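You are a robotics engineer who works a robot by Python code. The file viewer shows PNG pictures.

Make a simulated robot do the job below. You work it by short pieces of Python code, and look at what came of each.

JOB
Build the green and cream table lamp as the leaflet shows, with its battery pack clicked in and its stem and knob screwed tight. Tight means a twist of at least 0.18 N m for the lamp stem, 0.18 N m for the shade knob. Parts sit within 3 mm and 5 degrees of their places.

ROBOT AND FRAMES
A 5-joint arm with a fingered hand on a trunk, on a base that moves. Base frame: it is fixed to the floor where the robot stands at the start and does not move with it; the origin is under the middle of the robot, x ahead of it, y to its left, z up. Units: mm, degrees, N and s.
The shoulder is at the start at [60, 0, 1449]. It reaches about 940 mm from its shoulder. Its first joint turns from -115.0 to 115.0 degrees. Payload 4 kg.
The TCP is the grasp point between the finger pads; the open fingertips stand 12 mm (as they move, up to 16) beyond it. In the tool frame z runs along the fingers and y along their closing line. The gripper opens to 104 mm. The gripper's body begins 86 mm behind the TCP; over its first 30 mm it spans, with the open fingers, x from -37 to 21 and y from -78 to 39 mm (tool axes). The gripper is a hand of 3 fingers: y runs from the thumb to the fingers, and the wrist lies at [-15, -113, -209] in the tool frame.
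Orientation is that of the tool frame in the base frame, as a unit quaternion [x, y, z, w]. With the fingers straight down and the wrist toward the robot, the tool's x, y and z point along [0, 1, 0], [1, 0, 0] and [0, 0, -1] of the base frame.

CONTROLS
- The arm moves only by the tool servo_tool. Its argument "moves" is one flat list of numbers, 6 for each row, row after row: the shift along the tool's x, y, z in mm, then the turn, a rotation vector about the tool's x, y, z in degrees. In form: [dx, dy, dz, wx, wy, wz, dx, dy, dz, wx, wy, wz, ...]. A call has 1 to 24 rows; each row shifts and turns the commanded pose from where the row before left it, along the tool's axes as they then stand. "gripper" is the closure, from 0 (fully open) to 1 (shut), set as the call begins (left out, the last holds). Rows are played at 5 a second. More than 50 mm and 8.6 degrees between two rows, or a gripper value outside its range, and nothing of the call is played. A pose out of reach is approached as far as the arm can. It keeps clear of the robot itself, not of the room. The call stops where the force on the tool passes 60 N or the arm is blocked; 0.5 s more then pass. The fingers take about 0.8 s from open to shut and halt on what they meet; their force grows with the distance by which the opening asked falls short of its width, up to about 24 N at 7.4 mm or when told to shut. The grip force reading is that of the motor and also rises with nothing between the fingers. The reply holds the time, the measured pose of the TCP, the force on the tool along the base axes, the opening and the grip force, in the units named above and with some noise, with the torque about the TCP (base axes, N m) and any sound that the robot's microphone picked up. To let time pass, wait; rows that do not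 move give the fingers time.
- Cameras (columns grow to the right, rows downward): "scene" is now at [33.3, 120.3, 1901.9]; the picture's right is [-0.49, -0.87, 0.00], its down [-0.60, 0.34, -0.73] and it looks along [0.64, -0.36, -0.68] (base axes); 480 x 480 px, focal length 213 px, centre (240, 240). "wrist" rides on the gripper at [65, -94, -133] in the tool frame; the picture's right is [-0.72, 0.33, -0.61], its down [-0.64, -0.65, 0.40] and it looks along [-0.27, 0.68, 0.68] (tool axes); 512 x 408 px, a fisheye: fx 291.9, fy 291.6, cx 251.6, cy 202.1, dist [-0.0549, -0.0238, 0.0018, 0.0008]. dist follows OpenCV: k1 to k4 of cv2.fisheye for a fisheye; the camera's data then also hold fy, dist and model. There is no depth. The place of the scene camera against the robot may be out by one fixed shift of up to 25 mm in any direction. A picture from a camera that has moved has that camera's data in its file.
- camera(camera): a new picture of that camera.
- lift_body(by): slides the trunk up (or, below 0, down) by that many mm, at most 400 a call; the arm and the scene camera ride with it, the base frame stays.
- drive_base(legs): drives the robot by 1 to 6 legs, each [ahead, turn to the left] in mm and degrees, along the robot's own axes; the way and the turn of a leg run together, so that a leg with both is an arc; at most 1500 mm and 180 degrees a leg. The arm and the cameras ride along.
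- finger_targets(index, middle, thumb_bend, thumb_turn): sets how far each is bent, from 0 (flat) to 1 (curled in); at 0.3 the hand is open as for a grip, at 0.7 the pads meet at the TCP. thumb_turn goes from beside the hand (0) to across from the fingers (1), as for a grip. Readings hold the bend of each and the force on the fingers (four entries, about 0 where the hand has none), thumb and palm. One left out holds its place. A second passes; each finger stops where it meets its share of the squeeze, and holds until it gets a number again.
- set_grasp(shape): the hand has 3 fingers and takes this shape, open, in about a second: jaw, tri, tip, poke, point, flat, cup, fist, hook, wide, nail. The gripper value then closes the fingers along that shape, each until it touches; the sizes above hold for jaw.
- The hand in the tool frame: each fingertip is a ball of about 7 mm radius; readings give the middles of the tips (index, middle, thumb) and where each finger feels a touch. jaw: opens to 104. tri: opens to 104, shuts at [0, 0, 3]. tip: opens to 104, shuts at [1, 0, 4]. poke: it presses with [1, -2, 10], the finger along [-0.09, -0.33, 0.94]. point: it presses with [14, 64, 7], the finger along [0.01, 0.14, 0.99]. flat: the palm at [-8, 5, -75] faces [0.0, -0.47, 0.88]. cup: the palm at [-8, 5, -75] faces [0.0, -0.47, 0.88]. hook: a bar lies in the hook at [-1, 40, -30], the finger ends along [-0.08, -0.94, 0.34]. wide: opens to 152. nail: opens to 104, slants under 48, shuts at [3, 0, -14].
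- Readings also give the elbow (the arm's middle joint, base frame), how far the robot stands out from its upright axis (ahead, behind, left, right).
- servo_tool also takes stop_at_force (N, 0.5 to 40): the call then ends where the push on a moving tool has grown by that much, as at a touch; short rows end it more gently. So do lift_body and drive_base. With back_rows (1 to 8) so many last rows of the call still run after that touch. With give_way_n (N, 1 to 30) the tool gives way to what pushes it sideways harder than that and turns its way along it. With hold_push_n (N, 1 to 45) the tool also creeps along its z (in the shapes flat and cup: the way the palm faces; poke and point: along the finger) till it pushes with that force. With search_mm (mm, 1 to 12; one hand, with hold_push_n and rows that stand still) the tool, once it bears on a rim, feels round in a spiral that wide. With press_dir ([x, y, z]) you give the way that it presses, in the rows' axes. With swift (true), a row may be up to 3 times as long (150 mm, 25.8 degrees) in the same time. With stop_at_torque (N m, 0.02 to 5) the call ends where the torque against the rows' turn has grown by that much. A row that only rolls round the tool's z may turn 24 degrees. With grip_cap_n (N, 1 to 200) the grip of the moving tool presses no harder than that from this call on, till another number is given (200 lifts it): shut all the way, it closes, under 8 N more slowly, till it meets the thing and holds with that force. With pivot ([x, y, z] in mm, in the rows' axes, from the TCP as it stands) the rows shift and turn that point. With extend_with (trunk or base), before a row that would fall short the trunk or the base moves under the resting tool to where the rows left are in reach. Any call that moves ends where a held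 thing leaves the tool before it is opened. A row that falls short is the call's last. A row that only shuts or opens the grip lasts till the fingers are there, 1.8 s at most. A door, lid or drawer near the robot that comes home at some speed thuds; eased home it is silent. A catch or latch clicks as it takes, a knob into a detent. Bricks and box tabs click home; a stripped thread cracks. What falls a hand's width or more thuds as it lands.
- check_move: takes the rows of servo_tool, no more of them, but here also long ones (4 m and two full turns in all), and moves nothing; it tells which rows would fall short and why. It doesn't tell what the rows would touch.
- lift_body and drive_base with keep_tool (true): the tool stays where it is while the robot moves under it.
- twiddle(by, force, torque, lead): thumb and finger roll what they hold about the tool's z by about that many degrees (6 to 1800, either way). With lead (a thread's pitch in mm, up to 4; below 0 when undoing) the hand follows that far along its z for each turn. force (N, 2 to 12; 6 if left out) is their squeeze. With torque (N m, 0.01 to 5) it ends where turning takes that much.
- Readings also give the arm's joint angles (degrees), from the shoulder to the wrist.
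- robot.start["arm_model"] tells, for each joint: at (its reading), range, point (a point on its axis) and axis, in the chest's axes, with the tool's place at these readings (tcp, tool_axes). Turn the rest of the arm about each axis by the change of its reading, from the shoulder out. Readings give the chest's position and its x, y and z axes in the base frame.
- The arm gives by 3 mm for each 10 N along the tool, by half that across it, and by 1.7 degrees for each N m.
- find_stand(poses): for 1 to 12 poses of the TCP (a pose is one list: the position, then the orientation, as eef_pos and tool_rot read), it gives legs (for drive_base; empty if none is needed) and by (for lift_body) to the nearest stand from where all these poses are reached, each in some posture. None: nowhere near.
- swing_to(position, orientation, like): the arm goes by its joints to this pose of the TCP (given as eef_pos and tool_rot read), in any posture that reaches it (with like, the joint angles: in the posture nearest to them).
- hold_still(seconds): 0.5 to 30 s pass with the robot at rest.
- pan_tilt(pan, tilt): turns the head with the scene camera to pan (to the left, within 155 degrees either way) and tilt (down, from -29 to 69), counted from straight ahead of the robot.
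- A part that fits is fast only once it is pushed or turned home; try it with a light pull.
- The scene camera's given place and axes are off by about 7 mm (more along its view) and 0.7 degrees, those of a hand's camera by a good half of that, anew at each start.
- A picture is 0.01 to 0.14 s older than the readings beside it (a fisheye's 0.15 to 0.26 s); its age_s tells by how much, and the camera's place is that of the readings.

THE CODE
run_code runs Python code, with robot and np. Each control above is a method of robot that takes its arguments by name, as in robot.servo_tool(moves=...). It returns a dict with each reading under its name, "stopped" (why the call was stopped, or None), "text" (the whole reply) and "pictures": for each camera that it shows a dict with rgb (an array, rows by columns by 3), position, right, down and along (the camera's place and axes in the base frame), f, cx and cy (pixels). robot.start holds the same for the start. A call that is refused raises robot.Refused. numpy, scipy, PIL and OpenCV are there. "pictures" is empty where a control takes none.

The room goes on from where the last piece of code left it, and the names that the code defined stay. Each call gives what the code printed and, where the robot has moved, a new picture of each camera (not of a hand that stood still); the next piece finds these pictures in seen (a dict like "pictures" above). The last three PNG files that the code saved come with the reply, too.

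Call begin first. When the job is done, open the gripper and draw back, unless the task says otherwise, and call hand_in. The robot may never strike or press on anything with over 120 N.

Request:
begin()

```text
The code runs in /workdir/runs/start0.
time: 0.0
eef_pos: [297.5, -139.7, 1020.0]
tool_rot: [0.884, 0.468, 0.002, -0.001]
wrist_force: [0.5, 0.0, -1.1]
torque: [-0.01, 0.01, 0.02]
width: 103.5
grip_force: 0.0
shape: jaw
bend: [0.3, 0.3, 0.3, 0.97]
finger forces: [0.1, 0.1, 0.0, 0.0, 0.0, 0.0]
fingertips: [[5.6, 57.6, 2.8], [-11.1, 58.4, 3.7], [-0.3, -59.3, 1.4]]
joint angles: [33.8, 67.7, 0.0, 146.3, 0.0, -71.0, 0.5]
elbow: [334.1, -184.6, 1542.8]
trunk travel left (down, up): [-962.0, 28.0]
robot x, y, heading: [-2.3, 0.9, -0.1]
stands out: [416.0, 286.0, 326.0, 326.0]
chest position: [-0.3, 0.5, 1448.8]
chest axes: [[1.0, 0.0, 0.0], [0.0, 1.0, 0.0], [0.0, 0.0, 1.0]]
head pan, tilt: [-29.4, 43.1]
at 0 s; pictures: scene, wrist
```

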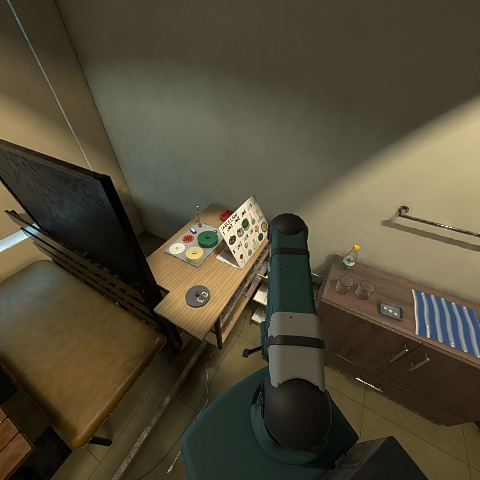

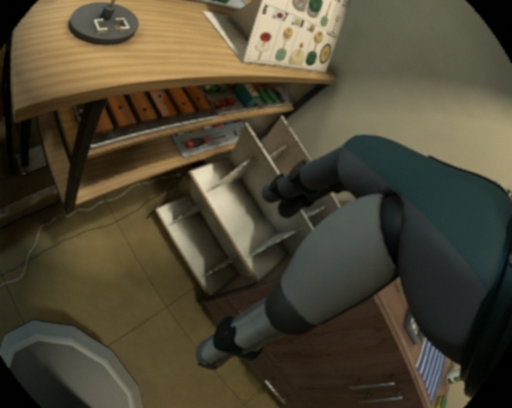

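```python
import numpy as np, cv2
from PIL import Image
s=robot.start
for k,v in s.items():
    if k not in('pictures','text'): print(k,v)
for c,p in s['pictures'].items():
    print(c,{k:(v if k!='rgb' else v.shape) for k,v in p.items()})
im=s['pictures']['scene']['rgb']
Image.fromarray(im[180:350,130:300]).resize((1020,1020),Image.BICUBIC).save('a.png')
```

```text
stopped None
time 0.0
eef_pos [297.5, -139.7, 1020.0]
tool_rot [0.884, 0.468, 0.002, -0.001]
wrist_force [0.5, 0.0, -1.1]
torque [-0.01, 0.01, 0.02]
width 103.5
grip_force 0.0
shape jaw
bend [0.3, 0.3, 0.3, 0.97]
finger forces [0.1, 0.1, 0.0, 0.0, 0.0, 0.0]
fingertips [[5.6, 57.6, 2.8], [-11.1, 58.4, 3.7], [-0.3, -59.3, 1.4]]
joint angles [33.8, 67.7, 0.0, 146.3, 0.0, -71.0, 0.5]
elbow [334.1, -184.6, 1542.8]
trunk travel left (down, up) [-962.0, 28.0]
robot x, y, heading [-2.3, 0.9, -0.1]
stands out [416.0, 286.0, 326.0, 326.0]
chest position [-0.3, 0.5, 1448.8]
chest axes [[1.0, 0.0, 0.0], [0.0, 1.0, 0.0], [0.0, 0.0, 1.0]]
head pan, tilt [-29.4, 43.1]
arm_model {'at': [33.79, 67.7, 0.0, 146.26, 0.0, -70.96, 0.49], 'range': [[-112.0, 112.0], [-18.0, 155.0], [0.0, 0.0], [2.0, 147.0], [0.0, 0.0], [-115.0, 115.0], [-172.0, 172.0]], 'point': [[60.0, 0.0, -99.9], [60.0, 0.0, 0.1], [138.2, -52.4, 38.7], [332.7, -182.5, 94.3], [305.8, -164.5, -20.7], [193.8, -89.6, -220.7], [228.8, -113.0, -276.6]], 'axis': [[0.0, 0.0, -1.0], [0.5561, 0.8311, 0.0], [0.0, 0.0, 0.0], [0.5561, 0.8311, 0.0], [0.0, 0.0, 0.0], [0.5561, 0.8311, 0.0], [0.5002, -0.3347, -0.7986]], 'slides': [False, False, False, False, False, False, False], 'tcp': [296.8, -139.9, -429.9], 'tool_axes': [[0.5618, 0.8273, 0.0052], [0.8273, -0.5618, 0.0], [0.0029, 0.0043, -1.0]]}
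scene {'position': array([  33.3,  120.3, 1901.9]), 'right': array([-0.4912, -0.8711,  0.    ]), 'down': array([-0.5952,  0.3356, -0.7301]), 'along': array([ 0.636 , -0.3586, -0.6833]), 'f': 213.0, 'cx': 240.0, 'cy': 240.0, 'age_s': 0.11, 'rgb': (480, 480, 3)}
wrist {'position': array([ 255.7,  -33.7, 1151.9]), 'right': array([-0.136 , -0.7818,  0.6085]), 'down': array([-0.8991, -0.1607, -0.4073]), 'along': array([ 0.4162, -0.6025, -0.681 ]), 'f': 291.9, 'cx': 251.6, 'cy': 202.1, 'fy': 291.6, 'dist': array([-0.0549, -0.0238,  0.0018,  0.0008]), 'model': 'fisheye', 'age_s': 0.2, 'rgb': (408, 512, 3)}
at 0 s; pictures: a.png
```

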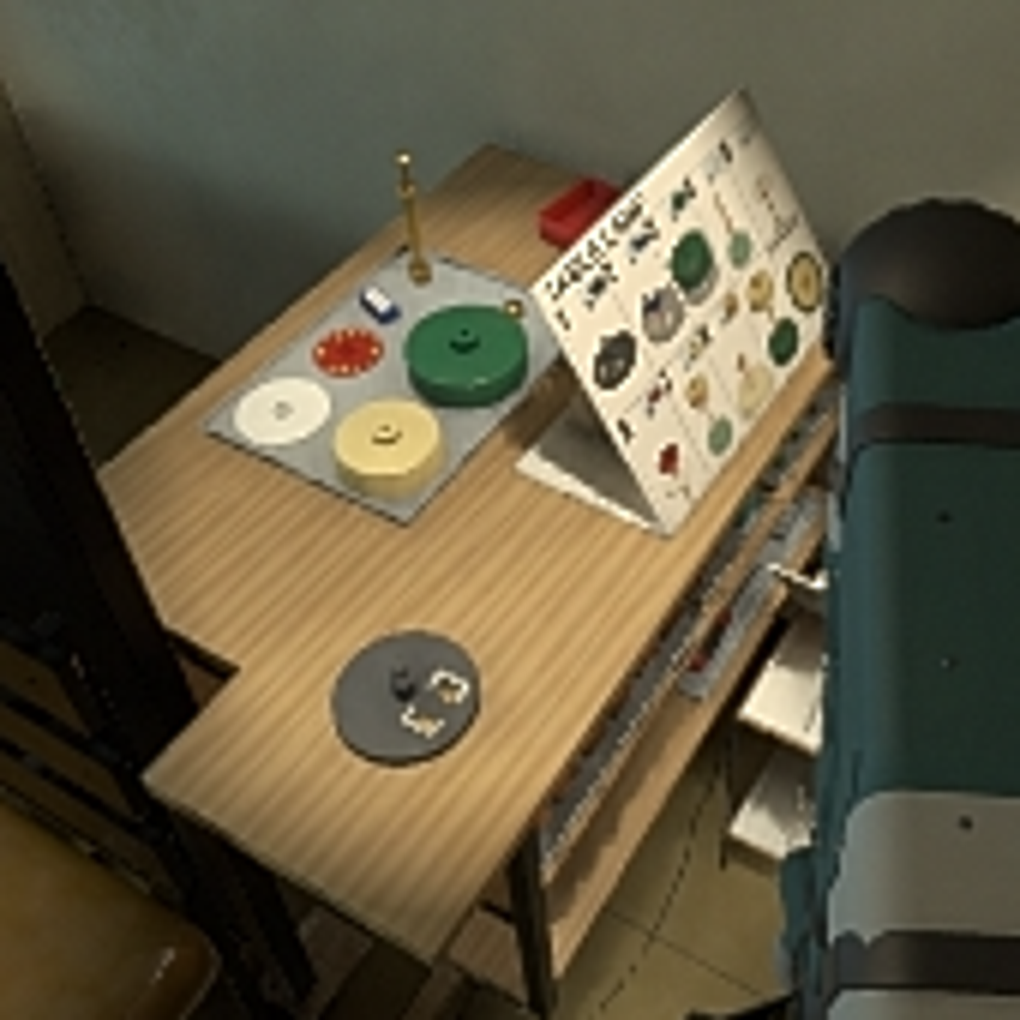

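```python
from scipy.spatial.transform import Rotation as Rot
np.set_printoptions(precision=3,suppress=True,linewidth=160)
def ray(p,u,v):
    x=(u-p['cx'])/p['f']; y=(v-p['cy'])/p.get('fy',p['f'])
    if p.get('model')=='fisheye':
        td=np.hypot(x,y); th=td; k=p['dist']
        for _ in range(20):
            f=th*(1+k[0]*th**2+k[1]*th**4+k[2]*th**6+k[3]*th**8)-td
            df=1+3*k[0]*th**2+5*k[1]*th**4+7*k[2]*th**6+9*k[3]*th**8
            th-=f/df
        s_=np.sin(th)/max(td,1e-9)
        d=np.array([x*s_,y*s_,np.cos(th)])
    else:
        d=np.array([x,y,1.]); d/=np.linalg.norm(d)
    return d[0]*np.array(p['right'])+d[1]*np.array(p['down'])+d[2]*np.array(p['along'])
def proj(p,P):
    P=np.asarray(P,float); q=P-np.array(p['position'])
    x=q@np.array(p['right']); y=q@np.array(p['down']); z=q@np.array(p['along'])
    if p.get('model')=='fisheye':
        r=np.hypot(x,y); th=np.arctan2(r,z); k=p['dist']
        td=th*(1+k[0]*th**2+k[1]*th**4+k[2]*th**6+k[3]*th**8)
        s_=td/np.maximum(r,1e-9)
        return np.stack([p['cx']+p['f']*x*s_,p['cy']+p['fy']*y*s_],-1)
    return np.stack([p['cx']+p['f']*x/z,p['cy']+p['f']*y/z],-1)
def onz(p,u,v,z):
    d=ray(p,u,v); o=np.array(p['position']); return o+d*(z-o[2])/d[2]
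def tri(obs):
    A=np.zeros((3,3)); b=np.zeros(3)
    for p,u,v in obs:
        d=ray(p,u,v); M=np.eye(3)-np.outer(d,d); A+=M; b+=M@np.array(p['position'])
    X=np.linalg.solve(A,b)
    return X,[np.round(proj(p,X)-[u,v],1) for p,u,v in obs]
S0=s['pictures']['scene'];W0=s['pictures']['wrist']
print(tri([(S0,130+405/6,180+697/6),(W0,103,23)]))
print(tri([(S0,130+668/6,180+535/6),(W0,244,62)]))
z=780
for n,(u,v) in dict(plate=(405,697),c1=(432,962),c2=(143,778),c3=(238,668),c4=(490,143),c5=(100,470),mat1=(205,430),mat2=(408,522),mat3=(412,245),leaf=(668,535),leaf2=(835,360),leaf3=(517,465)).items():
    print(n,onz(S0,130+u/6,180+v/6,z))
```

```text
(array([707.839,   3.229, 880.986]), [array([ 0.7, -0.6]), array([-2.7,  0.2])])
(array([ 741.722, -295.137,  891.803]), [array([ 1., -0.]), array([-2.2, -1.7])])
plate [772.494  -3.049 780.   ]
c1 [517.423  71.033 780.   ]
c2 [812.02  246.299 780.   ]
c3 [888.187 133.253 780.   ]
c4 [1642.749 -480.854  780.   ]
c5 [1236.192  198.47   780.   ]
mat1 [1240.493   73.635  780.   ]
mat2 [983.933 -88.352 780.   ]
mat3 [1459.062 -278.901  780.   ]
leaf [ 823.114 -335.319  780.   ]
leaf2 [ 967.103 -664.327  780.   ]
leaf3 [1002.414 -232.226  780.   ]
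at 0 s; pictures: none, as the robot has not moved
```

```python
from scipy.optimize import least_squares
AM=s['arm_model']; J=[0,1,3,5,6]
AT=np.array(AM['at'])[J]; PT=np.array(AM['point'])[J]; AX=np.array(AM['axis'])[J]; RG=np.array(AM['range'])[J]
AX=AX/np.linalg.norm(AX,axis=1)[:,None]
R0=Rot.from_matrix(np.array(AM['tool_axes']).T).as_matrix(); T0=np.array(AM['tcp'])
def fk_chest(q,pts=False):
    R=np.eye(3); t=np.zeros(3); P=[]
    for i in range(5):
        P.append(R@PT[i]+t)
        Ri=Rot.from_rotvec(AX[i]*np.radians(q[i]-AT[i])).as_matrix()
        t=t+R@(PT[i]-Ri@PT[i]); R=R@Ri
    if pts: return R@T0+t,R@R0,P
    return R@T0+t,R@R0
ST={'r':s}
def upd(r):
    ST['r']=r; return r
def chest(r=None):
    r=r or ST['r']; return np.array(r['chest position']),Rot.from_matrix(np.array(r['chest axes']).T).as_matrix()
def fk(q,r=None,pts=False):
    c,Rc=chest(r); o=fk_chest(q,True)
    if pts: return c+Rc@o[0],Rc@o[1],[c+Rc@p for p in o[2]]
    return c+Rc@o[0],Rc@o[1]
def qnow(r=None): return np.array((r or ST['r'])['joint angles'])[J]
def pose(r=None):
    r=r or ST['r']; return np.array(r['eef_pos']),Rot.from_quat(r['tool_rot']).as_matrix()
print(fk(qnow()),pose())
print(fk_chest([0,0,0,0,0],True))
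print(fk_chest([0,90,90,0,0],True))
r=upd(robot.pan_tilt(pan=-10,tilt=50))
print(r['text'])
```

```text
(array([ 296.298, -139.315, 1019.018]), array([[ 0.562,  0.827,  0.003],
       [ 0.827, -0.562,  0.004],
       [ 0.005, -0.   , -1.   ]])) (array([ 297.5, -139.7, 1020. ]), array([[ 0.562,  0.827,  0.003],
       [ 0.827, -0.562,  0.004],
       [ 0.004,  0.   , -1.   ]]))
(array([ 95.318,  15.114, 929.48 ]), array([[-0.   , -0.799,  0.602],
       [ 1.   , -0.   ,  0.   ],
       [-0.   ,  0.602,  0.799]]), [array([ 60. ,   0. , -99.9]), array([60. ,  0. ,  0.1]), array([ 97.357,  -0.025, 339.437]), array([ 59.994,  -0.06 , 694.053]), array([ 60.012,  -0.045, 764.034])])
(array([ 401.375,   15.13 , -627.3  ]), array([[-0.   ,  0.799, -0.602],
       [ 1.   ,  0.   ,  0.   ],
       [ 0.   , -0.602, -0.799]]), [array([ 60. ,   0. , -99.9]), array([60. ,  0. ,  0.1]), array([399.337,  -0.01 , -37.257]), array([ 436.7  ,   -0.041, -391.874]), array([ 436.683,   -0.025, -461.855])])
time: 1.2
eef_pos: [297.6, -139.7, 1020.0]
tool_rot: [0.884, 0.468, 0.002, -0.001]
wrist_force: [-0.1, 0.9, -0.1]
torque: [-0.02, -0.02, 0.0]
width: 103.5
grip_force: 0.1
shape: jaw
bend: [0.3, 0.3, 0.3, 0.97]
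finger forces: [0.1, 0.0, 0.0, 0.0, 0.1, 0.1]
fingertips: [[5.6, 57.6, 2.8], [-11.1, 58.4, 3.7], [-0.3, -59.3, 1.4]]
joint angles: [33.8, 67.7, 0.0, 146.3, 0.0, -71.0, 0.5]
elbow: [334.1, -184.6, 1542.8]
trunk travel left (down, up): [-962.0, 28.0]
robot x, y, heading: [-2.3, 0.9, -0.1]
stands out: [416.0, 286.0, 326.0, 326.0]
chest position: [-0.3, 0.5, 1448.8]
chest axes: [[1.0, 0.0, 0.0], [0.0, 1.0, 0.0], [0.0, 0.0, 1.0]]
head pan, tilt: [-10.1, 50.1]
at 1 s; pictures: scene, wrist
```

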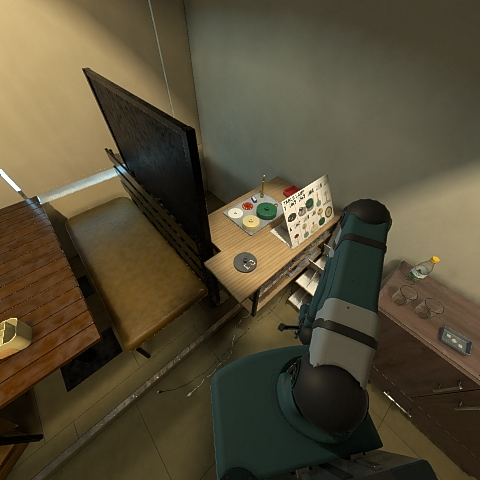

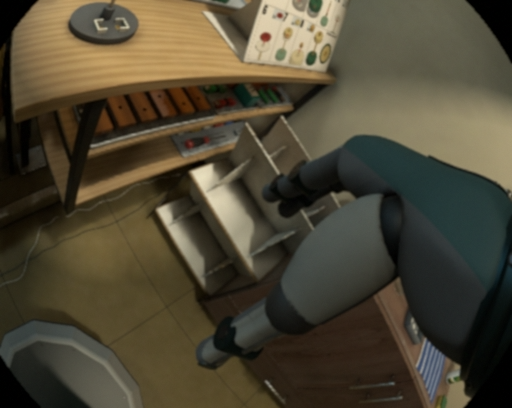

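```python
z=875
for n,(u,v) in dict(plate=(405,697),c1=(432,962),c2=(143,778),c3=(238,668),c4=(490,143),c5=(100,470),mat1=(205,430),mat2=(408,522),mat3=(412,245),leaf=(668,535),leaf2=(835,360),leaf3=(517,465),green=(465,365),red=(580,215)).items():
    print(n,onz(S0,130+u/6,180+v/6,z))
S1=seen['scene']
def topview(p,z,x0,x1,y0,y1,sc=1.0,fn=None,grid=100):
    # up = +x, left = +y
    H=int((x1-x0)*sc); W=int((y1-y0)*sc)
    xs=x1-(np.arange(H)+.5)/sc; ys=y1-(np.arange(W)+.5)/sc
    X,Y=np.meshgrid(xs,ys,indexing='ij')
    uv=proj(p,np.stack([X,Y,np.full_like(X,z)],-1)).astype(np.float32)
    o=cv2.remap(p['rgb'],uv[...,0],uv[...,1],cv2.INTER_CUBIC)
    if grid:
        o2=o.copy()
        for x in np.arange(np.ceil(x0/grid)*grid,x1,grid):
            r_=int((x1-x)*sc); cv2.line(o2,(0,r_),(W,r_),(0,255,255),1); cv2.putText(o,str(int(x)),(2,r_-2),0,0.4,(255,255,0),1);cv2.putText(o2,str(int(x)),(2,r_-2),0,0.4,(255,255,0),1)
        for y in np.arange(np.ceil(y0/grid)*grid,y1,grid):
            c_=int((y1-y)*sc); cv2.line(o2,(c_,0),(c_,H),(0,255,255),1); cv2.putText(o,str(int(y)),(c_+2,12),0,0.4,(255,255,0),1);cv2.putText(o2,str(int(y)),(c_+2,12),0,0.4,(255,255,0),1)
        o=cv2.addWeighted(o,0.7,o2,0.3,0)
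    if fn: Image.fromarray(o).save(fn)
    return o
topview(S1,875,200,1600,-900,500,0.7,'a.png')
topview(S1,0,-200,1600,-1000,800,0.55,'b.png')
```

```text
plate [709.901   7.396 875.   ]
c1 [476.429  75.205 875.   ]
c2 [746.08 235.63 875.  ]
c3 [815.797 132.156 875.   ]
c4 [1506.464 -429.949  875.   ]
c5 [1134.334  191.851  875.   ]
mat1 [1138.271   77.587  875.   ]
mat2 [903.435 -70.684 875.   ]
mat3 [1338.332 -245.098  875.   ]
leaf [ 756.234 -296.738  875.   ]
leaf2 [ 888.031 -597.887  875.   ]
leaf3 [ 920.352 -202.375  875.   ]
green [1093.819 -215.496  875.   ]
red [1289.047 -464.833  875.   ]
at 1 s; pictures: a.png, b.png
```

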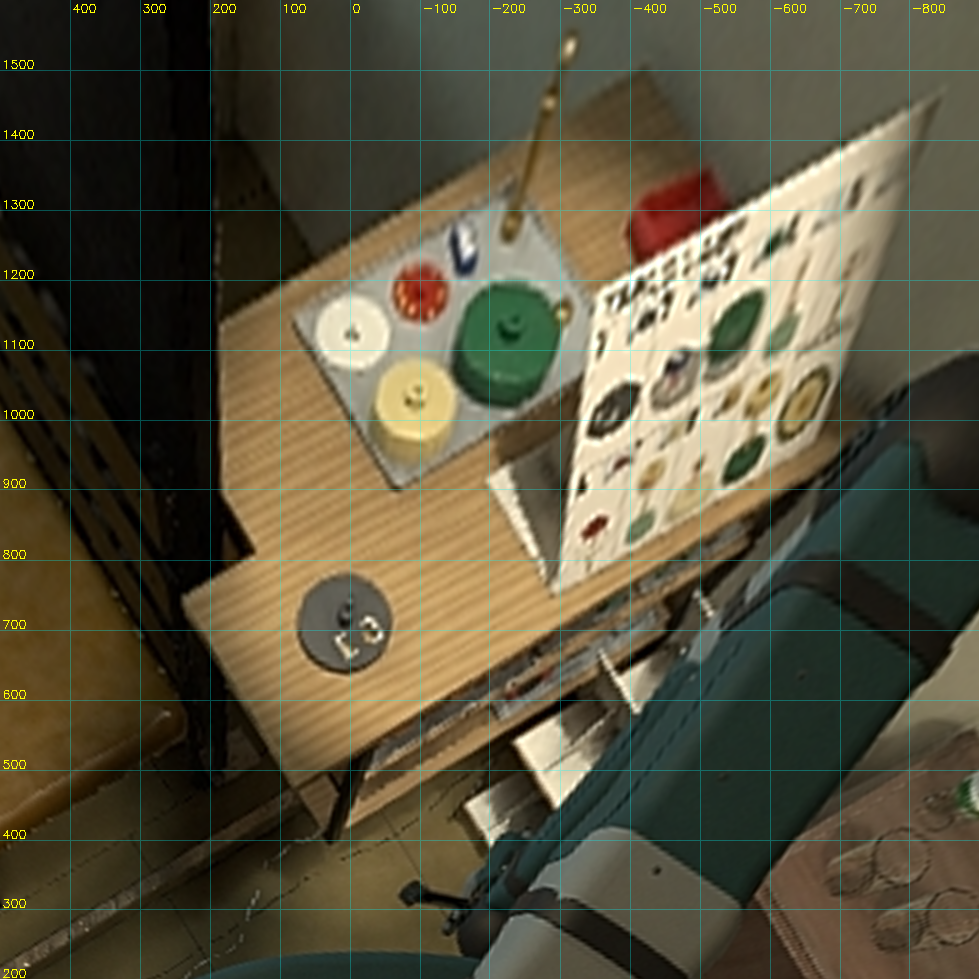

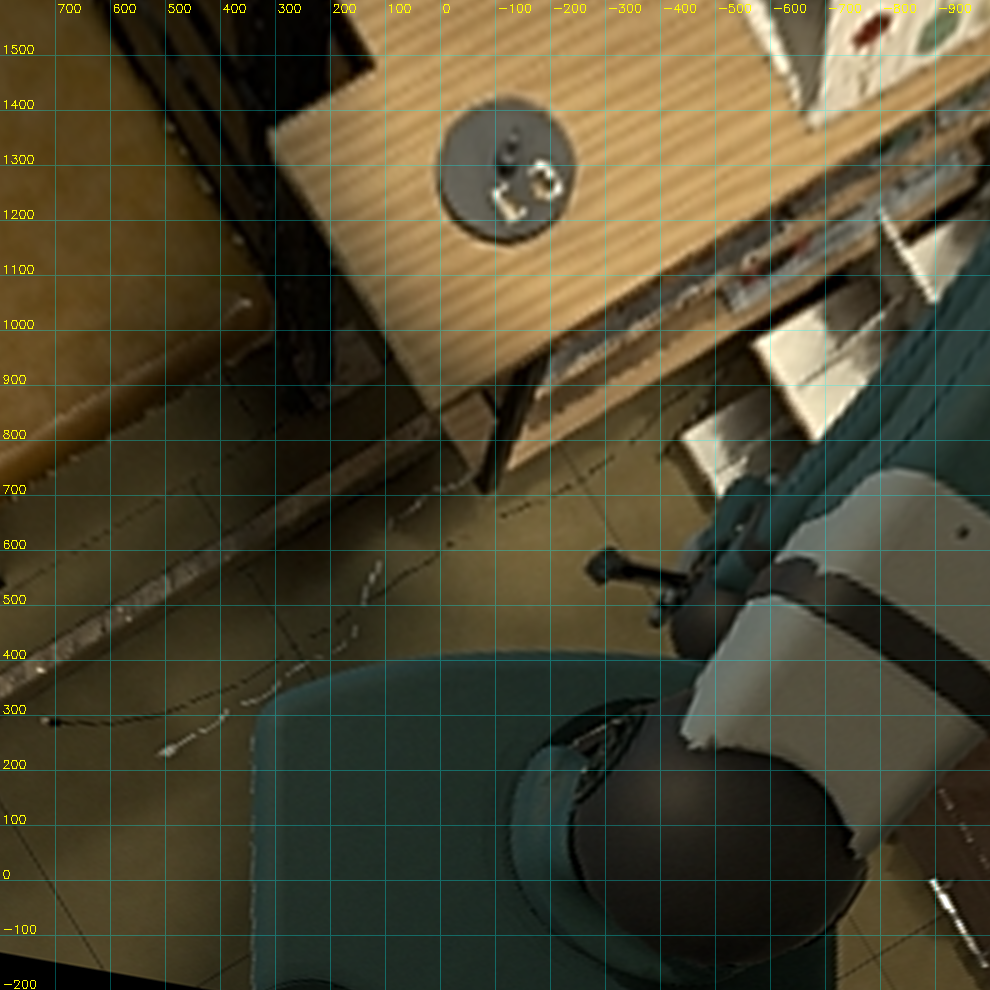

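```python
CAMP=np.array([65,-94,-133.]); 
p0,Rt0=pose(s); CAMP=Rt0.T@(W0['position']-p0); CAMR=Rt0.T@np.stack([W0['right'],W0['down'],W0['along']],1)
print(CAMP,CAMR)
def brief(r,extra=()):
    upd(r)
    ks=['time','eef_pos','wrist_force','torque','width','grip_force','joint angles']+list(extra)
    print('; '.join(f"{k}={r.get(k)}" for k in ks),'| stopped:',r['stopped'])
    known=set(s.keys())
    for k in r:
        if k not in known and k not in ks: print('   ',k,r[k])
    return r
def rows_from(poses,start=None):
    p,R=start or pose(); out=[]
    for P,Q in poses:
        out.append(np.r_[R.T@(P-p),np.degrees(Rot.from_matrix(R.T@Q).as_rotvec())]); p,R=P,Q
    return np.array(out)
def qpath(q0,q1,mm=40,deg=7.5):
    n=1
    while True:
        ps=[fk(q0+(q1-q0)*t) for t in np.linspace(0,1,n+1)]
        rw=rows_from(ps[1:],ps[0])
        if np.linalg.norm(rw[:,:3],axis=1).max()<=mm and np.linalg.norm(rw[:,3:],axis=1).max()<=deg: return ps,rw
        n+=1
def play(rw,**kw):
    r=None
    for i in range(0,len(rw),24):
        r=upd(robot.servo_tool(moves=[float(x) for x in np.array(rw[i:i+24]).ravel()],**kw))
        if r['stopped']: break
    return r
def goq(q1,mm=40,deg=7.5,**kw):
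    ps,rw=qpath(qnow(),np.array(q1,float),mm,deg)
    return play(rw,**kw)
def ik_cam(C,pitch,roll,q0=None):
    # camera at C, roll axis pitched down by pitch
    def f(x):
        q=np.r_[x,0,roll]; q[3]=90+pitch-x[1]-x[2]
        p,R=fk(q); return p+R@CAMP-C
    o=least_squares(f,(q0 if q0 is not None else np.array([20,60,100.]))[:3])
    x=o.x; q=np.r_[x,90+pitch-x[1]-x[2],roll]
    return q,np.abs(o.fun).max()
def campose(q):
    p,R=fk(q); M=R@CAMR; d=dict(W0); d.update(position=p+R@CAMP,right=M[:,0],down=M[:,1],along=M[:,2]); return d
e_=np.array([0.507,-0.862,0]); n_=np.array([0.862,0.507,0])
L0=np.array([756,-297,875.]); up_=np.array([0,0,.94])+.34*n_
LC=[L0,L0+400*e_,L0+400*e_+290*up_,L0+290*up_]
for roll in(-60,-30,0,30,60):
  for pitch in (10,25,40):
    q,er=ik_cam(np.array([600,-400,1150.]),pitch,roll)
    print(roll,pitch,q,er.round(1),fk(q)[0],proj(campose(q),np.array(LC)).round().tolist())
```

```text
[  64.755  -94.145 -131.622] [[-0.72  -0.64  -0.267]
 [ 0.327 -0.653  0.683]
 [-0.612  0.404  0.68 ]]
-60 10 [ 37.643  79.447  56.308 -35.755 -60.   ] 0.0 [ 711.686 -531.432 1175.153] [[-4.0, -36.0], [62.0, 146.0], [228.0, 119.0], [293.0, -110.0]]
-60 25 [ 37.643  83.444  45.243 -13.687 -60.   ] 0.0 [ 712.289 -531.897 1130.632] [[22.0, -24.0], [132.0, 159.0], [301.0, 133.0], [322.0, -105.0]]
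-60 40 [ 37.643  94.892  20.855  14.253 -60.   ] 0.0 [ 703.747 -525.309 1087.431] [[63.0, -11.0], [206.0, 173.0], [374.0, 146.0], [350.0, -100.0]]
-30 10 [ 41.115  81.263  55.912 -37.175 -30.   ] 0.0 [ 685.616 -551.824 1150.359] [[-93.0, 110.0], [53.0, 192.0], [185.0, 81.0], [134.0, -120.0]]
-30 25 [ 41.115  83.782  47.642 -16.424 -30.   ] 0.0 [ 681.467 -548.204 1107.814] [[-65.0, 98.0], [120.0, 166.0], [256.0, 58.0], [158.0, -128.0]]
-30 40 [ 41.115  90.227  32.715   7.058 -30.   ] 0.0 [ 669.163 -537.466 1068.143] [[-26.0, 81.0], [191.0, 140.0], [326.0, 36.0], [181.0, -136.0]]
0 10 [ 43.371  85.515  53.807 -39.322   0.   ] 0.0 [ 670.848 -555.993 1117.943] [[-94.0, 286.0], [66.0, 245.0], [125.0, 79.0], [-16.0, -35.0]]
0 25 [ 43.371  85.406  50.64  -21.046   0.   ] 0.0 [ 660.887 -546.584 1077.982] [[-78.0, 253.0], [111.0, 186.0], [176.0, 25.0], [-1.0, -52.0]]
0 40 [43.371 87.273 44.113 -1.386  0.   ] 0.0 [ 643.747 -530.394 1042.928] [[-53.0, 211.0], [160.0, 127.0], [227.0, -25.0], [13.0, -69.0]]
30 10 [ 43.794  91.986  48.47  -40.456  30.   ] 0.0 [ 673.102 -544.97  1086.592] [[-5.0, 433.0], [109.0, 289.0], [78.0, 116.0], [-102.0, 124.0]]
30 25 [ 43.794  88.78   51.592 -25.372  30.   ] 0.0 [ 657.49  -530.003 1049.129] [[-9.0, 389.0], [118.0, 214.0], [95.0, 45.0], [-98.0, 102.0]]
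30 40 [43.794 86.934 51.874 -8.808 30.   ] 0.0 [ 635.41  -508.836 1018.54 ] [[-9.0, 334.0], [132.0, 138.0], [116.0, -20.0], [-95.0, 83.0]]
60 10 [ 42.268  99.69   39.704 -39.393  60.   ] 0.0 [ 691.015 -521.746 1064.706] [[140.0, 508.0], [175.0, 302.0], [64.0, 170.0], [-90.0, 300.0]]
60 25 [ 42.268  93.04   50.026 -28.066  60.   ] 0.0 [ 670.915 -503.478 1028.987] [[115.0, 464.0], [146.0, 231.0], [43.0, 102.0], [-99.0, 279.0]]
60 40 [ 42.268  88.272  55.858 -14.13   60.   ] 0.0 [ 644.658 -479.615 1001.515] [[88.0, 410.0], [121.0, 159.0], [29.0, 39.0], [-106.0, 261.0]]
at 1 s; pictures: none, as the robot has not moved
```

```python
q,er=ik_cam(np.array([540,-270,1380.]),12,0); print(q,er,fk(q,pts=True))
ps,rw=qpath(qnow(),q); print(np.array([p for p,_ in ps]).round())
r=brief(goq(q),['chest position'])
print(fk(qnow())[0])
if not r['stopped']:
    r=brief(robot.lift_body(by=-250),['chest position'])
```

```text
[ 37.721  38.628 105.329 -41.957   0.   ] 2.2737367544323206e-13 (array([ 624.899, -417.517, 1342.427]), array([[ 0.612,  0.597,  0.519],
       [ 0.791, -0.462, -0.401],
       [ 0.   ,  0.656, -0.755]]), [array([  59.7,    0.5, 1348.9]), array([  59.7,    0.5, 1448.9]), array([ 250.336, -146.971, 1690.675]), array([ 439.266, -293.131, 1425.927]), array([ 493.42 , -334.994, 1411.36 ])])
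[[ 296. -139. 1019.]
 [ 321. -157. 1023.]
 [ 346. -176. 1029.]
 [ 371. -195. 1037.]
 [ 395. -214. 1048.]
 [ 419. -233. 1060.]
 [ 443. -252. 1075.]
 [ 466. -271. 1093.]
 [ 488. -289. 1112.]
 [ 510. -308. 1134.]
 [ 530. -326. 1158.]
 [ 550. -343. 1184.]
 [ 568. -360. 1212.]
 [ 584. -375. 1242.]
 [ 599. -391. 1274.]
 [ 613. -405. 1307.]
 [ 625. -418. 1342.]]
time=4.9; eef_pos=[625.4, -417.4, 1343.3]; wrist_force=[-1.0, 0.2, -0.3]; torque=[0.02, 0.03, 0.05]; width=103.5; grip_force=0.0; joint angles=[37.8, 38.6, 0.0, 105.3, 0.0, -41.7, 0.0]; chest position=[-0.4, 0.5, 1448.8] | stopped: None
    joints allow a turn about the tool's z of [0.0, 0.0]
[ 624.116 -418.203 1342.065]
time=8.5; eef_pos=[625.6, -419.2, 1092.9]; wrist_force=[0.1, -0.1, -0.5]; torque=[-0.05, 0.0, 0.0]; width=103.5; grip_force=0.0; joint angles=[37.8, 38.7, 0.0, 105.3, 0.0, -42.0, 0.0]; chest position=[0.2, -0.3, 1199.9] | stopped: None
at 9 s; pictures: scene, wrist
```

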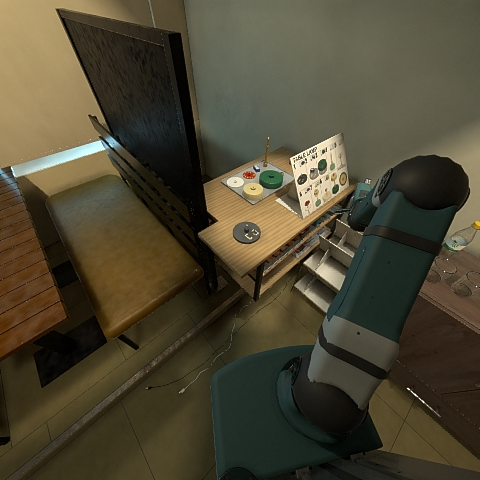

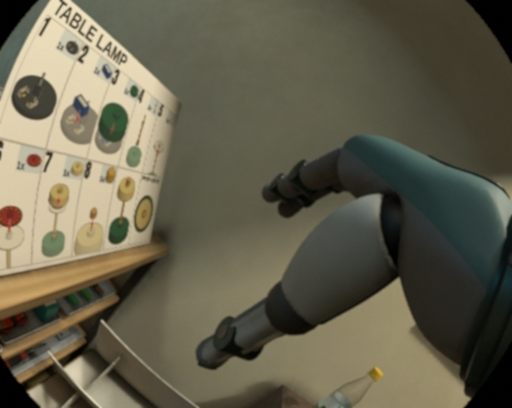

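```python
S2=seen['scene'];W2=seen['wrist']
def crop(p,u0,v0,u1,v1,k,fn,step=20):
    im=Image.fromarray(p['rgb'][v0:v1,u0:u1]).resize((int((u1-u0)*k),int((v1-v0)*k)),Image.BICUBIC)
    a=np.array(im)
    if step:
        for u in range(-(-u0//step)*step,u1,step):
            x=int((u-u0+.5)*k); cv2.line(a,(x,0),(x,8),(255,255,0),1); cv2.putText(a,str(u),(x-10,20),0,0.4,(255,255,0),1)
        for v in range(-(-v0//step)*step,v1,step):
            y=int((v-v0+.5)*k); cv2.line(a,(0,y),(8,y),(255,255,0),1); cv2.putText(a,str(v),(10,y+4),0,0.4,(255,255,0),1)
    Image.fromarray(a).save(fn)
crop(S2,190,120,370,290,5.5,'a.png')
crop(W2,0,0,200,300,3.4,'b.png')
```

```text
at 9 s; pictures: a.png, b.png
```

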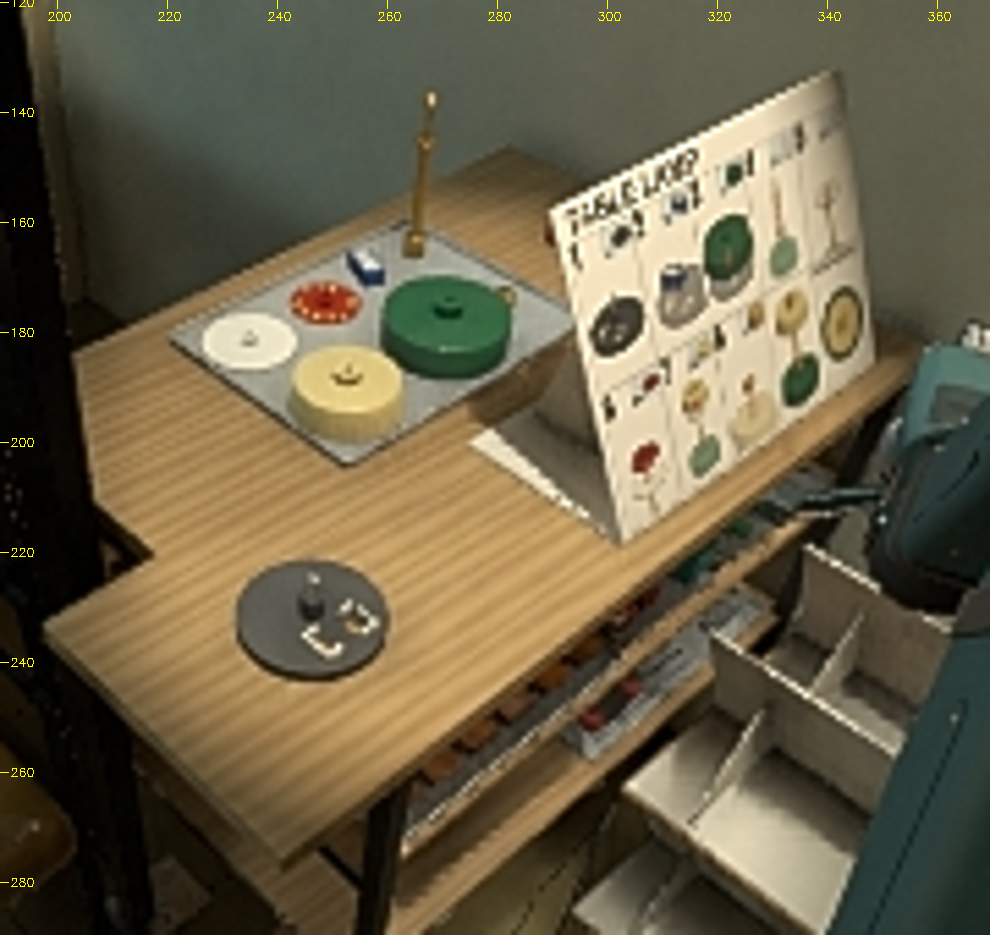

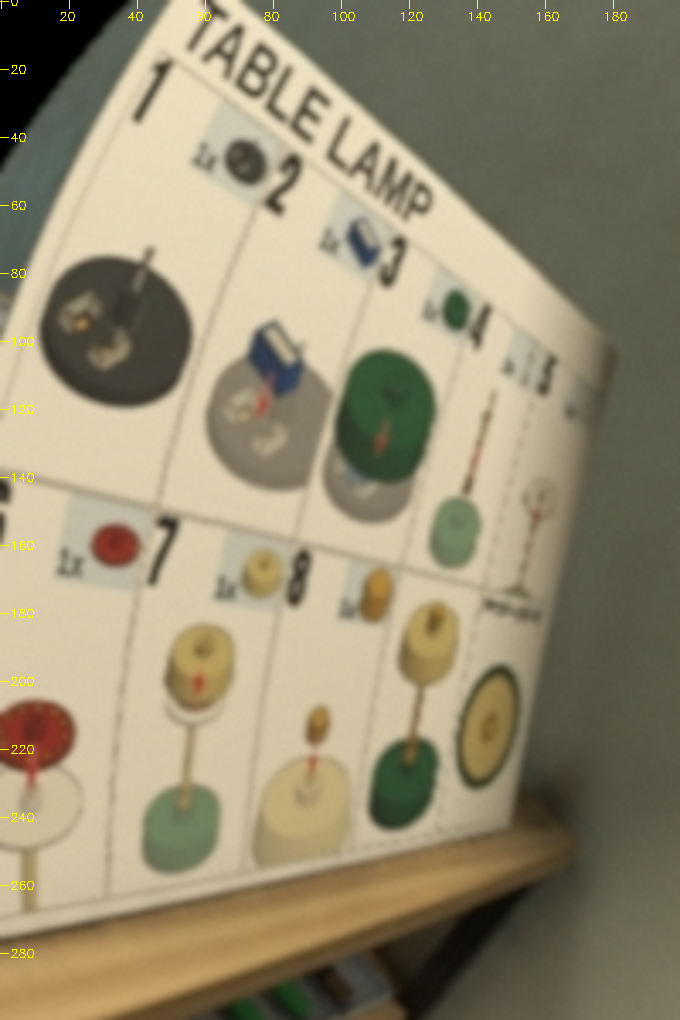

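```python
def s2(x,y): return (S2,190+x/5.5-.5,120+y/5.5-.5)
def s0(x,y): return (S0,130+x/6-.5,180+y/6-.5)
def w2(x,y): return (W2,x/3.4-.5,y/3.4-.5)
print('TR',tri([s2(838,70),s0(742,88),w2(618,350)]))
print('BR',tri([s2(875,362),w2(512,828)]))
print('TL',tri([s2(549,210),s0(530,290)]))
print('BL',tri([s2(622,543),s0(668,535),(W0,244,62)]))
print('pic1',tri([s2(617,327),s0(614,363),w2(117,332)]))
print('pic9',tri([s2(799,382),s0(783,343),w2(403,785)]))
print('c1',tri([s2(285,860),s0(432,962)]))
print('c2',tri([s2(45,628),s0(143,778)]))
print('c4',tri([s2(508,147),s0(490,143)]))
print('mat',tri([s2(347,466),s0(408,522)]),tri([s2(168,338),s0(205,430)]))
print('plate',tri([s2(312,617),s0(405,697),(W0,103,23)]))
print('stem top',tri([s2(431,98),s0(403,158)]))
```

```text
TR (array([1083.131, -577.192, 1146.248]), [array([-0. , -0.5]), array([0.5, 0.2]), array([-1.2, -0.3])])
BR (array([ 956.77 , -661.048,  886.365]), [array([0.6, 0.2]), array([-1.2, -1.2])])
TL (array([ 887.295, -221.421, 1141.577]), [array([-0.3, -0. ]), array([ 0.3, -0. ])])
BL (array([ 746.459, -295.217,  888.12 ]), [array([ 0.5, -0.6]), array([1.1, 0.3]), array([-3.5, -1.8])])
pic1 (array([ 854.575, -290.017, 1043.958]), [array([-0.4, -0.1]), array([ 0.4, -0. ]), array([-0.1,  0. ])])
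pic9 (array([ 915.119, -541.398,  909.586]), [array([-0. , -0.2]), array([0.7, 0.1]), array([-2.1, -1.2])])
c1 (array([476.367,  74.124, 879.869]), [array([-0.6, -0.2]), array([ 0.6, -0. ])])
c2 (array([775.535, 240.53 , 839.222]), [array([-0.1,  0.1]), array([ 0.1, -0.1])])
c4 (array([1555.944, -443.346,  848.461]), [array([0.1, 0.1]), array([-0.1, -0.1])])
mat (array([916.997, -71.875, 865.569]), [array([-0.1,  0. ]), array([ 0.1, -0.1])]) (array([1129.137,   80.603,  890.141]), [array([0.1, 0.1]), array([-0.2, -0.1])])
plate (array([714.498,   3.852, 876.479]), [array([-0. , -0.2]), array([ 0.8, -0.6]), array([-2.8,  0.5])])
stem top (array([1262.914, -229.403, 1064.459]), [array([-0.3,  0. ]), array([ 0.2, -0.1])])
at 9 s; pictures: none, as the robot has not moved
```

```python
BL=np.array([746,-295,882.]);BR=np.array([957,-661,882.]);TL=np.array([876,-214,1143.])
le=(BR-BL); lu=(TL-BL); ln=np.cross(le,lu); ln/=np.linalg.norm(ln); print(ln)
def leafview(p,fn,sc=2.4,a=(-.03,1.03),b=(-.03,1.03)):
    Wd=int(422*sc*(a[1]-a[0]));H=int(300*sc*(b[1]-b[0]))
    A,B=np.meshgrid(np.linspace(*a,Wd),np.linspace(b[1],b[0],H))
    uv=proj(p,BL+A[...,None]*le+B[...,None]*lu).astype(np.float32)
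    o=cv2.remap(p['rgb'],uv[...,0],uv[...,1],cv2.INTER_CUBIC)
    if fn: Image.fromarray(o).save(fn)
    return o
# finger mask in wrist picture
hm=np.zeros((408,512),np.uint8)
cv2.fillPoly(hm,[np.array([(255,185),(300,155),(350,128),(430,145),(512,185),(512,408),(455,408),(400,295),(300,340),(205,378),(188,350),(262,290),(300,225),(270,220)])],1)
def vis(p,P):
    uv=proj(p,P); u=uv[...,0];v=uv[...,1]
    ok=(u>5)&(u<507)&(v>5)&(v<403)&(np.hypot(u-252,v-202)<275)
    return ok&(hm[np.clip(v,0,407).astype(int),np.clip(u,0,511).astype(int)]==0),uv
A,B=np.meshgrid(np.linspace(0,1,11),np.linspace(0,1,7)); LP=BL+A[...,None]*le+B[...,None]*lu
res=[]
for q1 in range(25,52,3):
 for q2 in range(30,95,10):
  for q3 in range(10,100,15):
   for pitch in (0,15,30,45,60):
    for roll in (-120,-90,-60,-30,0,30,60,90):
     q=np.array([q1,q2,q3,90+pitch-q2-q3,roll],float)
     if abs(q[3])>110: continue
     p,R=fk(q)
     if p[2]<1020 or (p-BL)@ln<150: continue
     c=campose(q)
     if (c['position']-BL)@ln<150: continue
     ok,uv=vis(c,LP)
     du=np.linalg.norm(np.diff(uv,axis=1),axis=2)/42.2; dv=np.linalg.norm(np.diff(uv,axis=0),axis=2)/50
     sc=np.minimum(du[:-1],dv[:,:-1])*ok[:-1,:-1]*ok[1:,1:]
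     res.append((sc[:,:5].mean(),sc[:,5:].mean(),sc[:,:5].min(),sc[:,5:].min(),*q))
res=np.array(res)
for k in (0,1,2,3):
    print(res[np.argsort(-res[:,k])[:4]])
```

```text
[-0.747 -0.431  0.506]
[[ 0.789  0.413  0.552  0.    31.    60.    40.    35.     0.   ]
 [ 0.709  0.392  0.527  0.273 31.    50.    55.    30.     0.   ]
 [ 0.705  0.351  0.     0.    31.    60.    40.    50.    30.   ]
 [ 0.705  0.351  0.     0.    34.    50.    70.    15.    30.   ]]
[[  0.188   0.65    0.      0.     37.     80.     10.     45.     90.   ]
 [  0.35    0.617   0.      0.     37.     80.     10.     45.     60.   ]
 [  0.383   0.614   0.      0.459  37.     70.     25.     40.     60.   ]
 [  0.031   0.614   0.      0.414  37.     90.     10.      5.    -60.   ]]
[[  0.789   0.413   0.552   0.     31.     60.     40.     35.      0.   ]
 [  0.709   0.392   0.527   0.273  31.     50.     55.     30.      0.   ]
 [  0.67    0.379   0.518   0.272  25.     40.     70.     10.    -90.   ]
 [  0.692   0.21    0.51    0.     28.     50.     55.     30.    -30.   ]]
[[ 0.383  0.614  0.     0.459 37.    70.    25.    40.    60.   ]
 [ 0.219  0.585  0.     0.454 37.    60.    40.    35.    90.   ]
 [ 0.263  0.595  0.     0.447 40.    70.    25.    40.    30.   ]
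 [ 0.172  0.533  0.     0.439 43.    50.    55.    30.    90.   ]]
at 9 s; pictures: none, as the robot has not moved
```

```python
q=np.array([31,58,43,34,0.]); print(fk(q)[0],[(p-BL)@ln for p,_ in qpath(qnow(),q)[0]])
r=brief(goq(q)); 
Wa=robot.camera(camera='wrist')['pictures']['wrist']
leafview(Wa,'a.png')
```

```text
[ 757.412 -401.545 1125.587] [np.float64(250.7027902764937), np.float64(226.10805361724164), np.float64(204.97745630983403), np.float64(187.62420975820413), np.float64(174.3136513470603), np.float64(165.25734278209072), np.float64(160.6078836100824)]
time=10.2; eef_pos=[758.4, -401.0, 1126.1]; wrist_force=[-0.3, 0.0, 0.4]; torque=[-0.04, 0.03, 0.01]; width=103.7; grip_force=0.0; joint angles=[30.9, 58.0, 0.0, 43.1, 0.0, 33.8, 0.0] | stopped: None
    joints allow a turn about the tool's z of [0.0, 0.0]
at 10 s; pictures: scene, wrist, a.png
```

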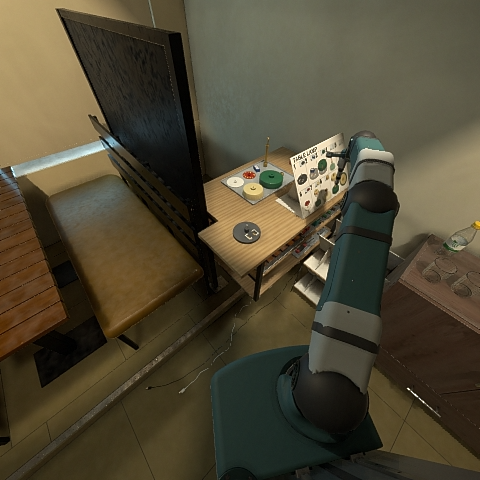

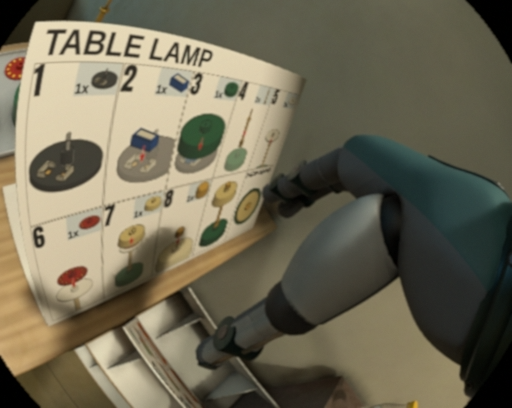

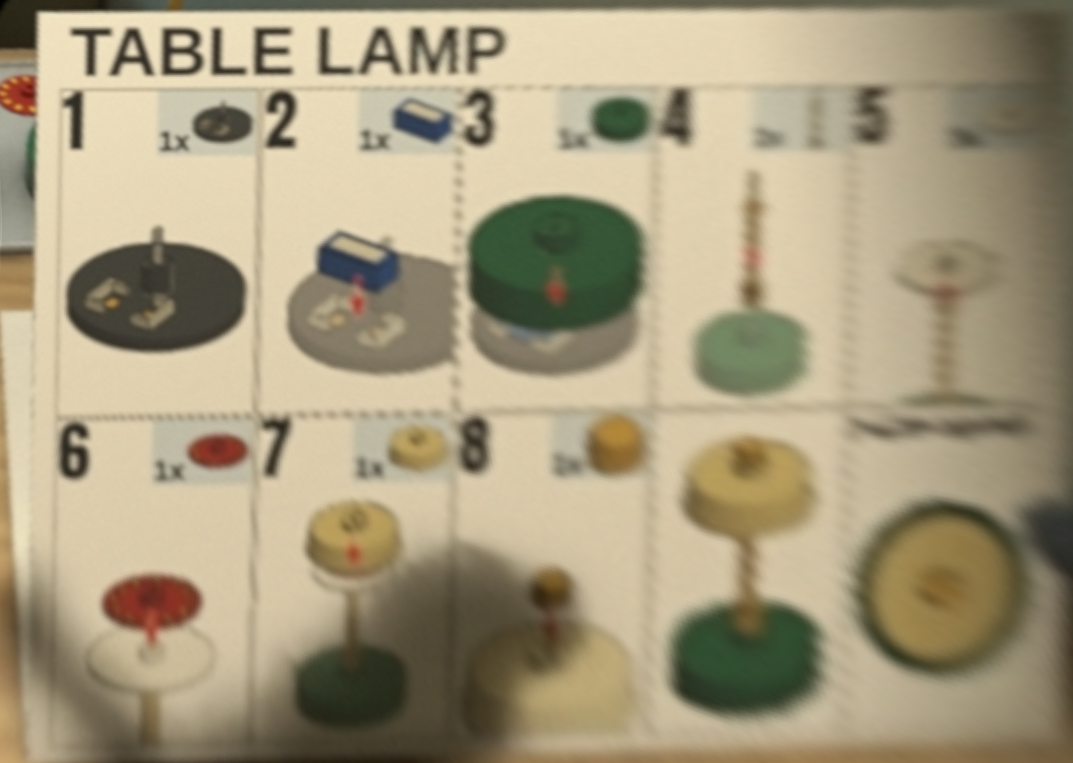

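```python
q=np.array([37,70,25,40,60.]); print(fk(q)[0],np.round([(p-BL)@ln for p,_ in qpath(qnow(),q)[0]]))
r=brief(goq(q)); 
Wb=robot.camera(camera='wrist')['pictures']['wrist']
leafview(Wb,'a.png')
leafview(Wa,'b.png',sc=6,a=(0,.45),b=(.45,.93))
```

```text
[ 762.95  -482.219 1117.441] [159. 161. 162. 164. 167. 170. 173. 177. 182. 187.]
time=12.7; eef_pos=[760.9, -484.0, 1115.9]; wrist_force=[-0.4, -0.5, 0.3]; torque=[-0.03, 0.0, 0.0]; width=103.7; grip_force=0.0; joint angles=[37.1, 69.8, 0.0, 25.6, 0.0, 39.8, 60.0] | stopped: None
    joints allow a turn about the tool's z of [0.0, 0.0]
at 13 s; pictures: scene, wrist, a.png, b.png
```

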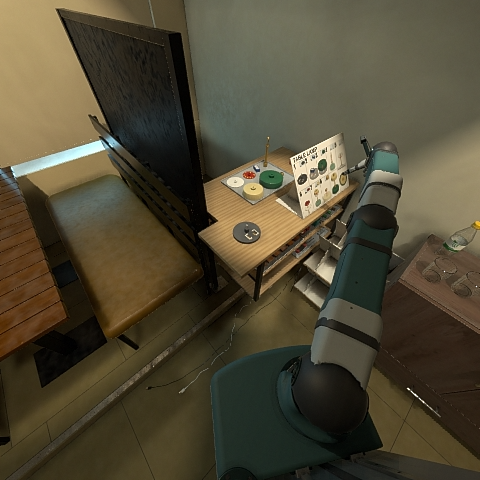

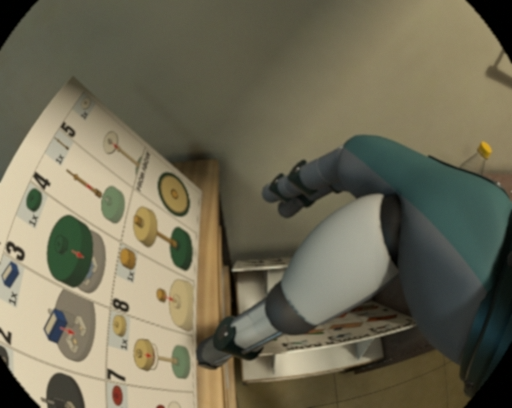

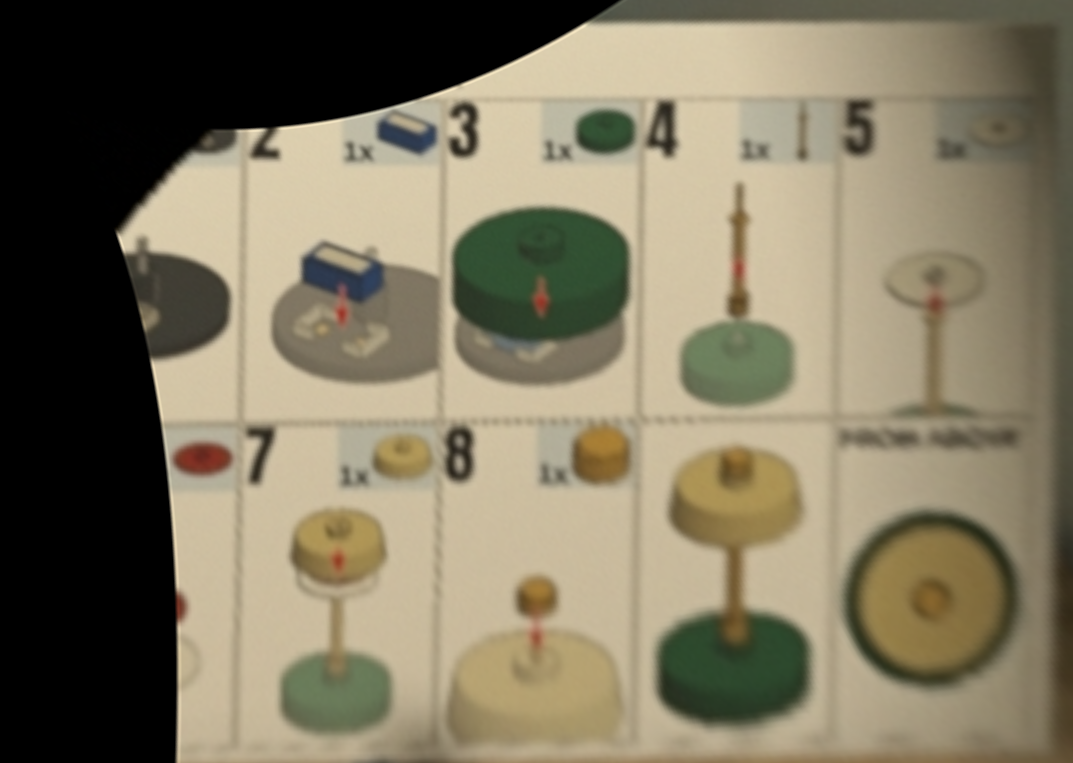

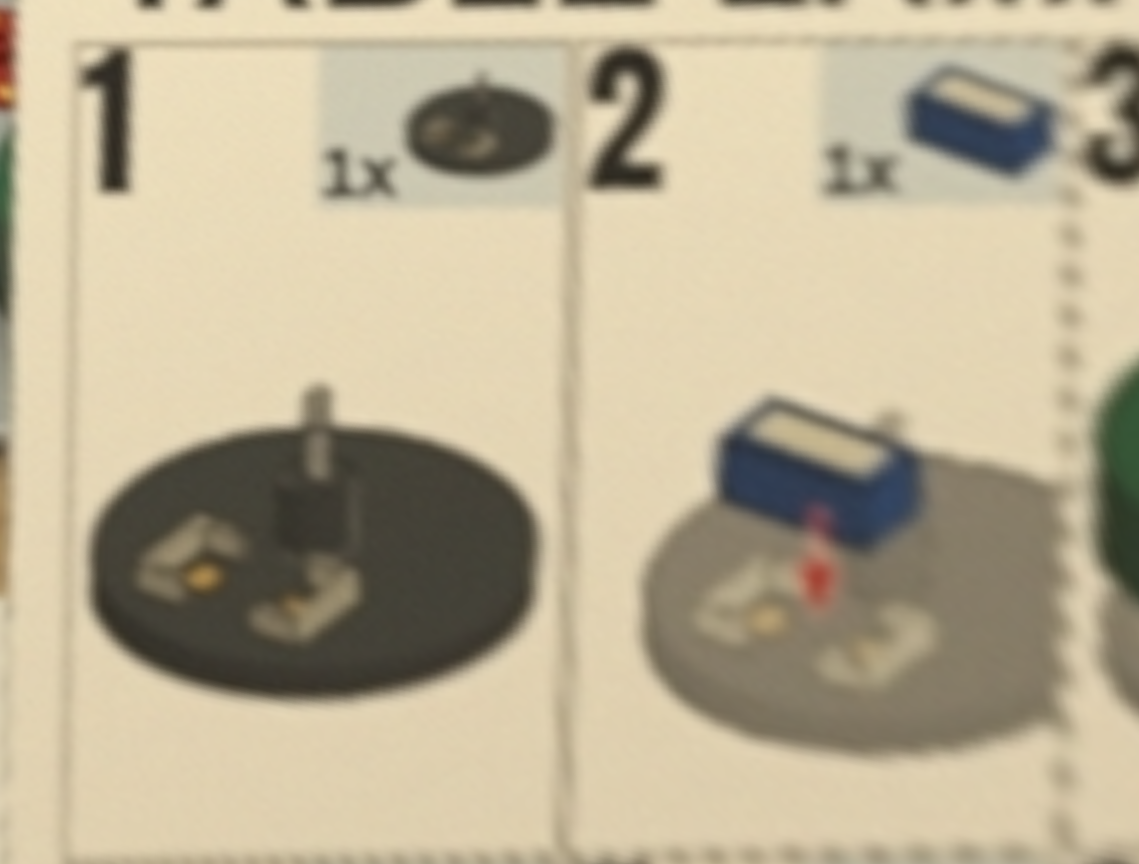

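```python
for z in (0,300): print(onz(W0,65,385,z))
q=np.array([25,35,85,30,0.]); print(fk(q)[0],np.round([(p-BL)@ln for p,_ in qpath(qnow(),q)[0]]))
r=brief(goq(q)); 
Wc=robot.camera(camera='wrist')['pictures']['wrist']; Image.fromarray(Wc['rgb']).resize((1024,816),Image.BICUBIC).save('a.png')
q=np.array([5,35,85,35,0.]); print(fk(q)[0])
r=brief(goq(q)); 
Wd_=robot.camera(camera='wrist')['pictures']['wrist']; Image.fromarray(Wd_['rgb']).resize((1024,816),Image.BICUBIC).save('b.png')
```

```text
[21.708 -8.978  0.   ]
[ 82.649 -15.416 300.   ]
[ 645.214 -256.433 1089.608] [187. 177. 169. 162. 158. 154. 153. 153. 155. 159. 164.]
time=15.1; eef_pos=[646.4, -257.2, 1093.3]; wrist_force=[0.5, -0.1, -0.2]; torque=[-0.05, -0.01, -0.01]; width=103.7; grip_force=0.0; joint angles=[25.0, 35.0, 0.0, 84.7, 0.0, 30.2, 0.0] | stopped: None
    joints allow a turn about the tool's z of [0.0, 0.0]
[ 677.66   -39.019 1083.125]
time=16.8; eef_pos=[677.3, -40.1, 1084.2]; wrist_force=[-1.0, 0.0, 0.1]; torque=[0.02, -0.02, 0.0]; width=103.7; grip_force=0.0; joint angles=[5.1, 34.8, 0.0, 85.3, 0.0, 34.9, -0.1] | stopped: None
    joints allow a turn about the tool's z of [0.0, 0.0]
at 17 s; pictures: scene, wrist, a.png, b.png
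```

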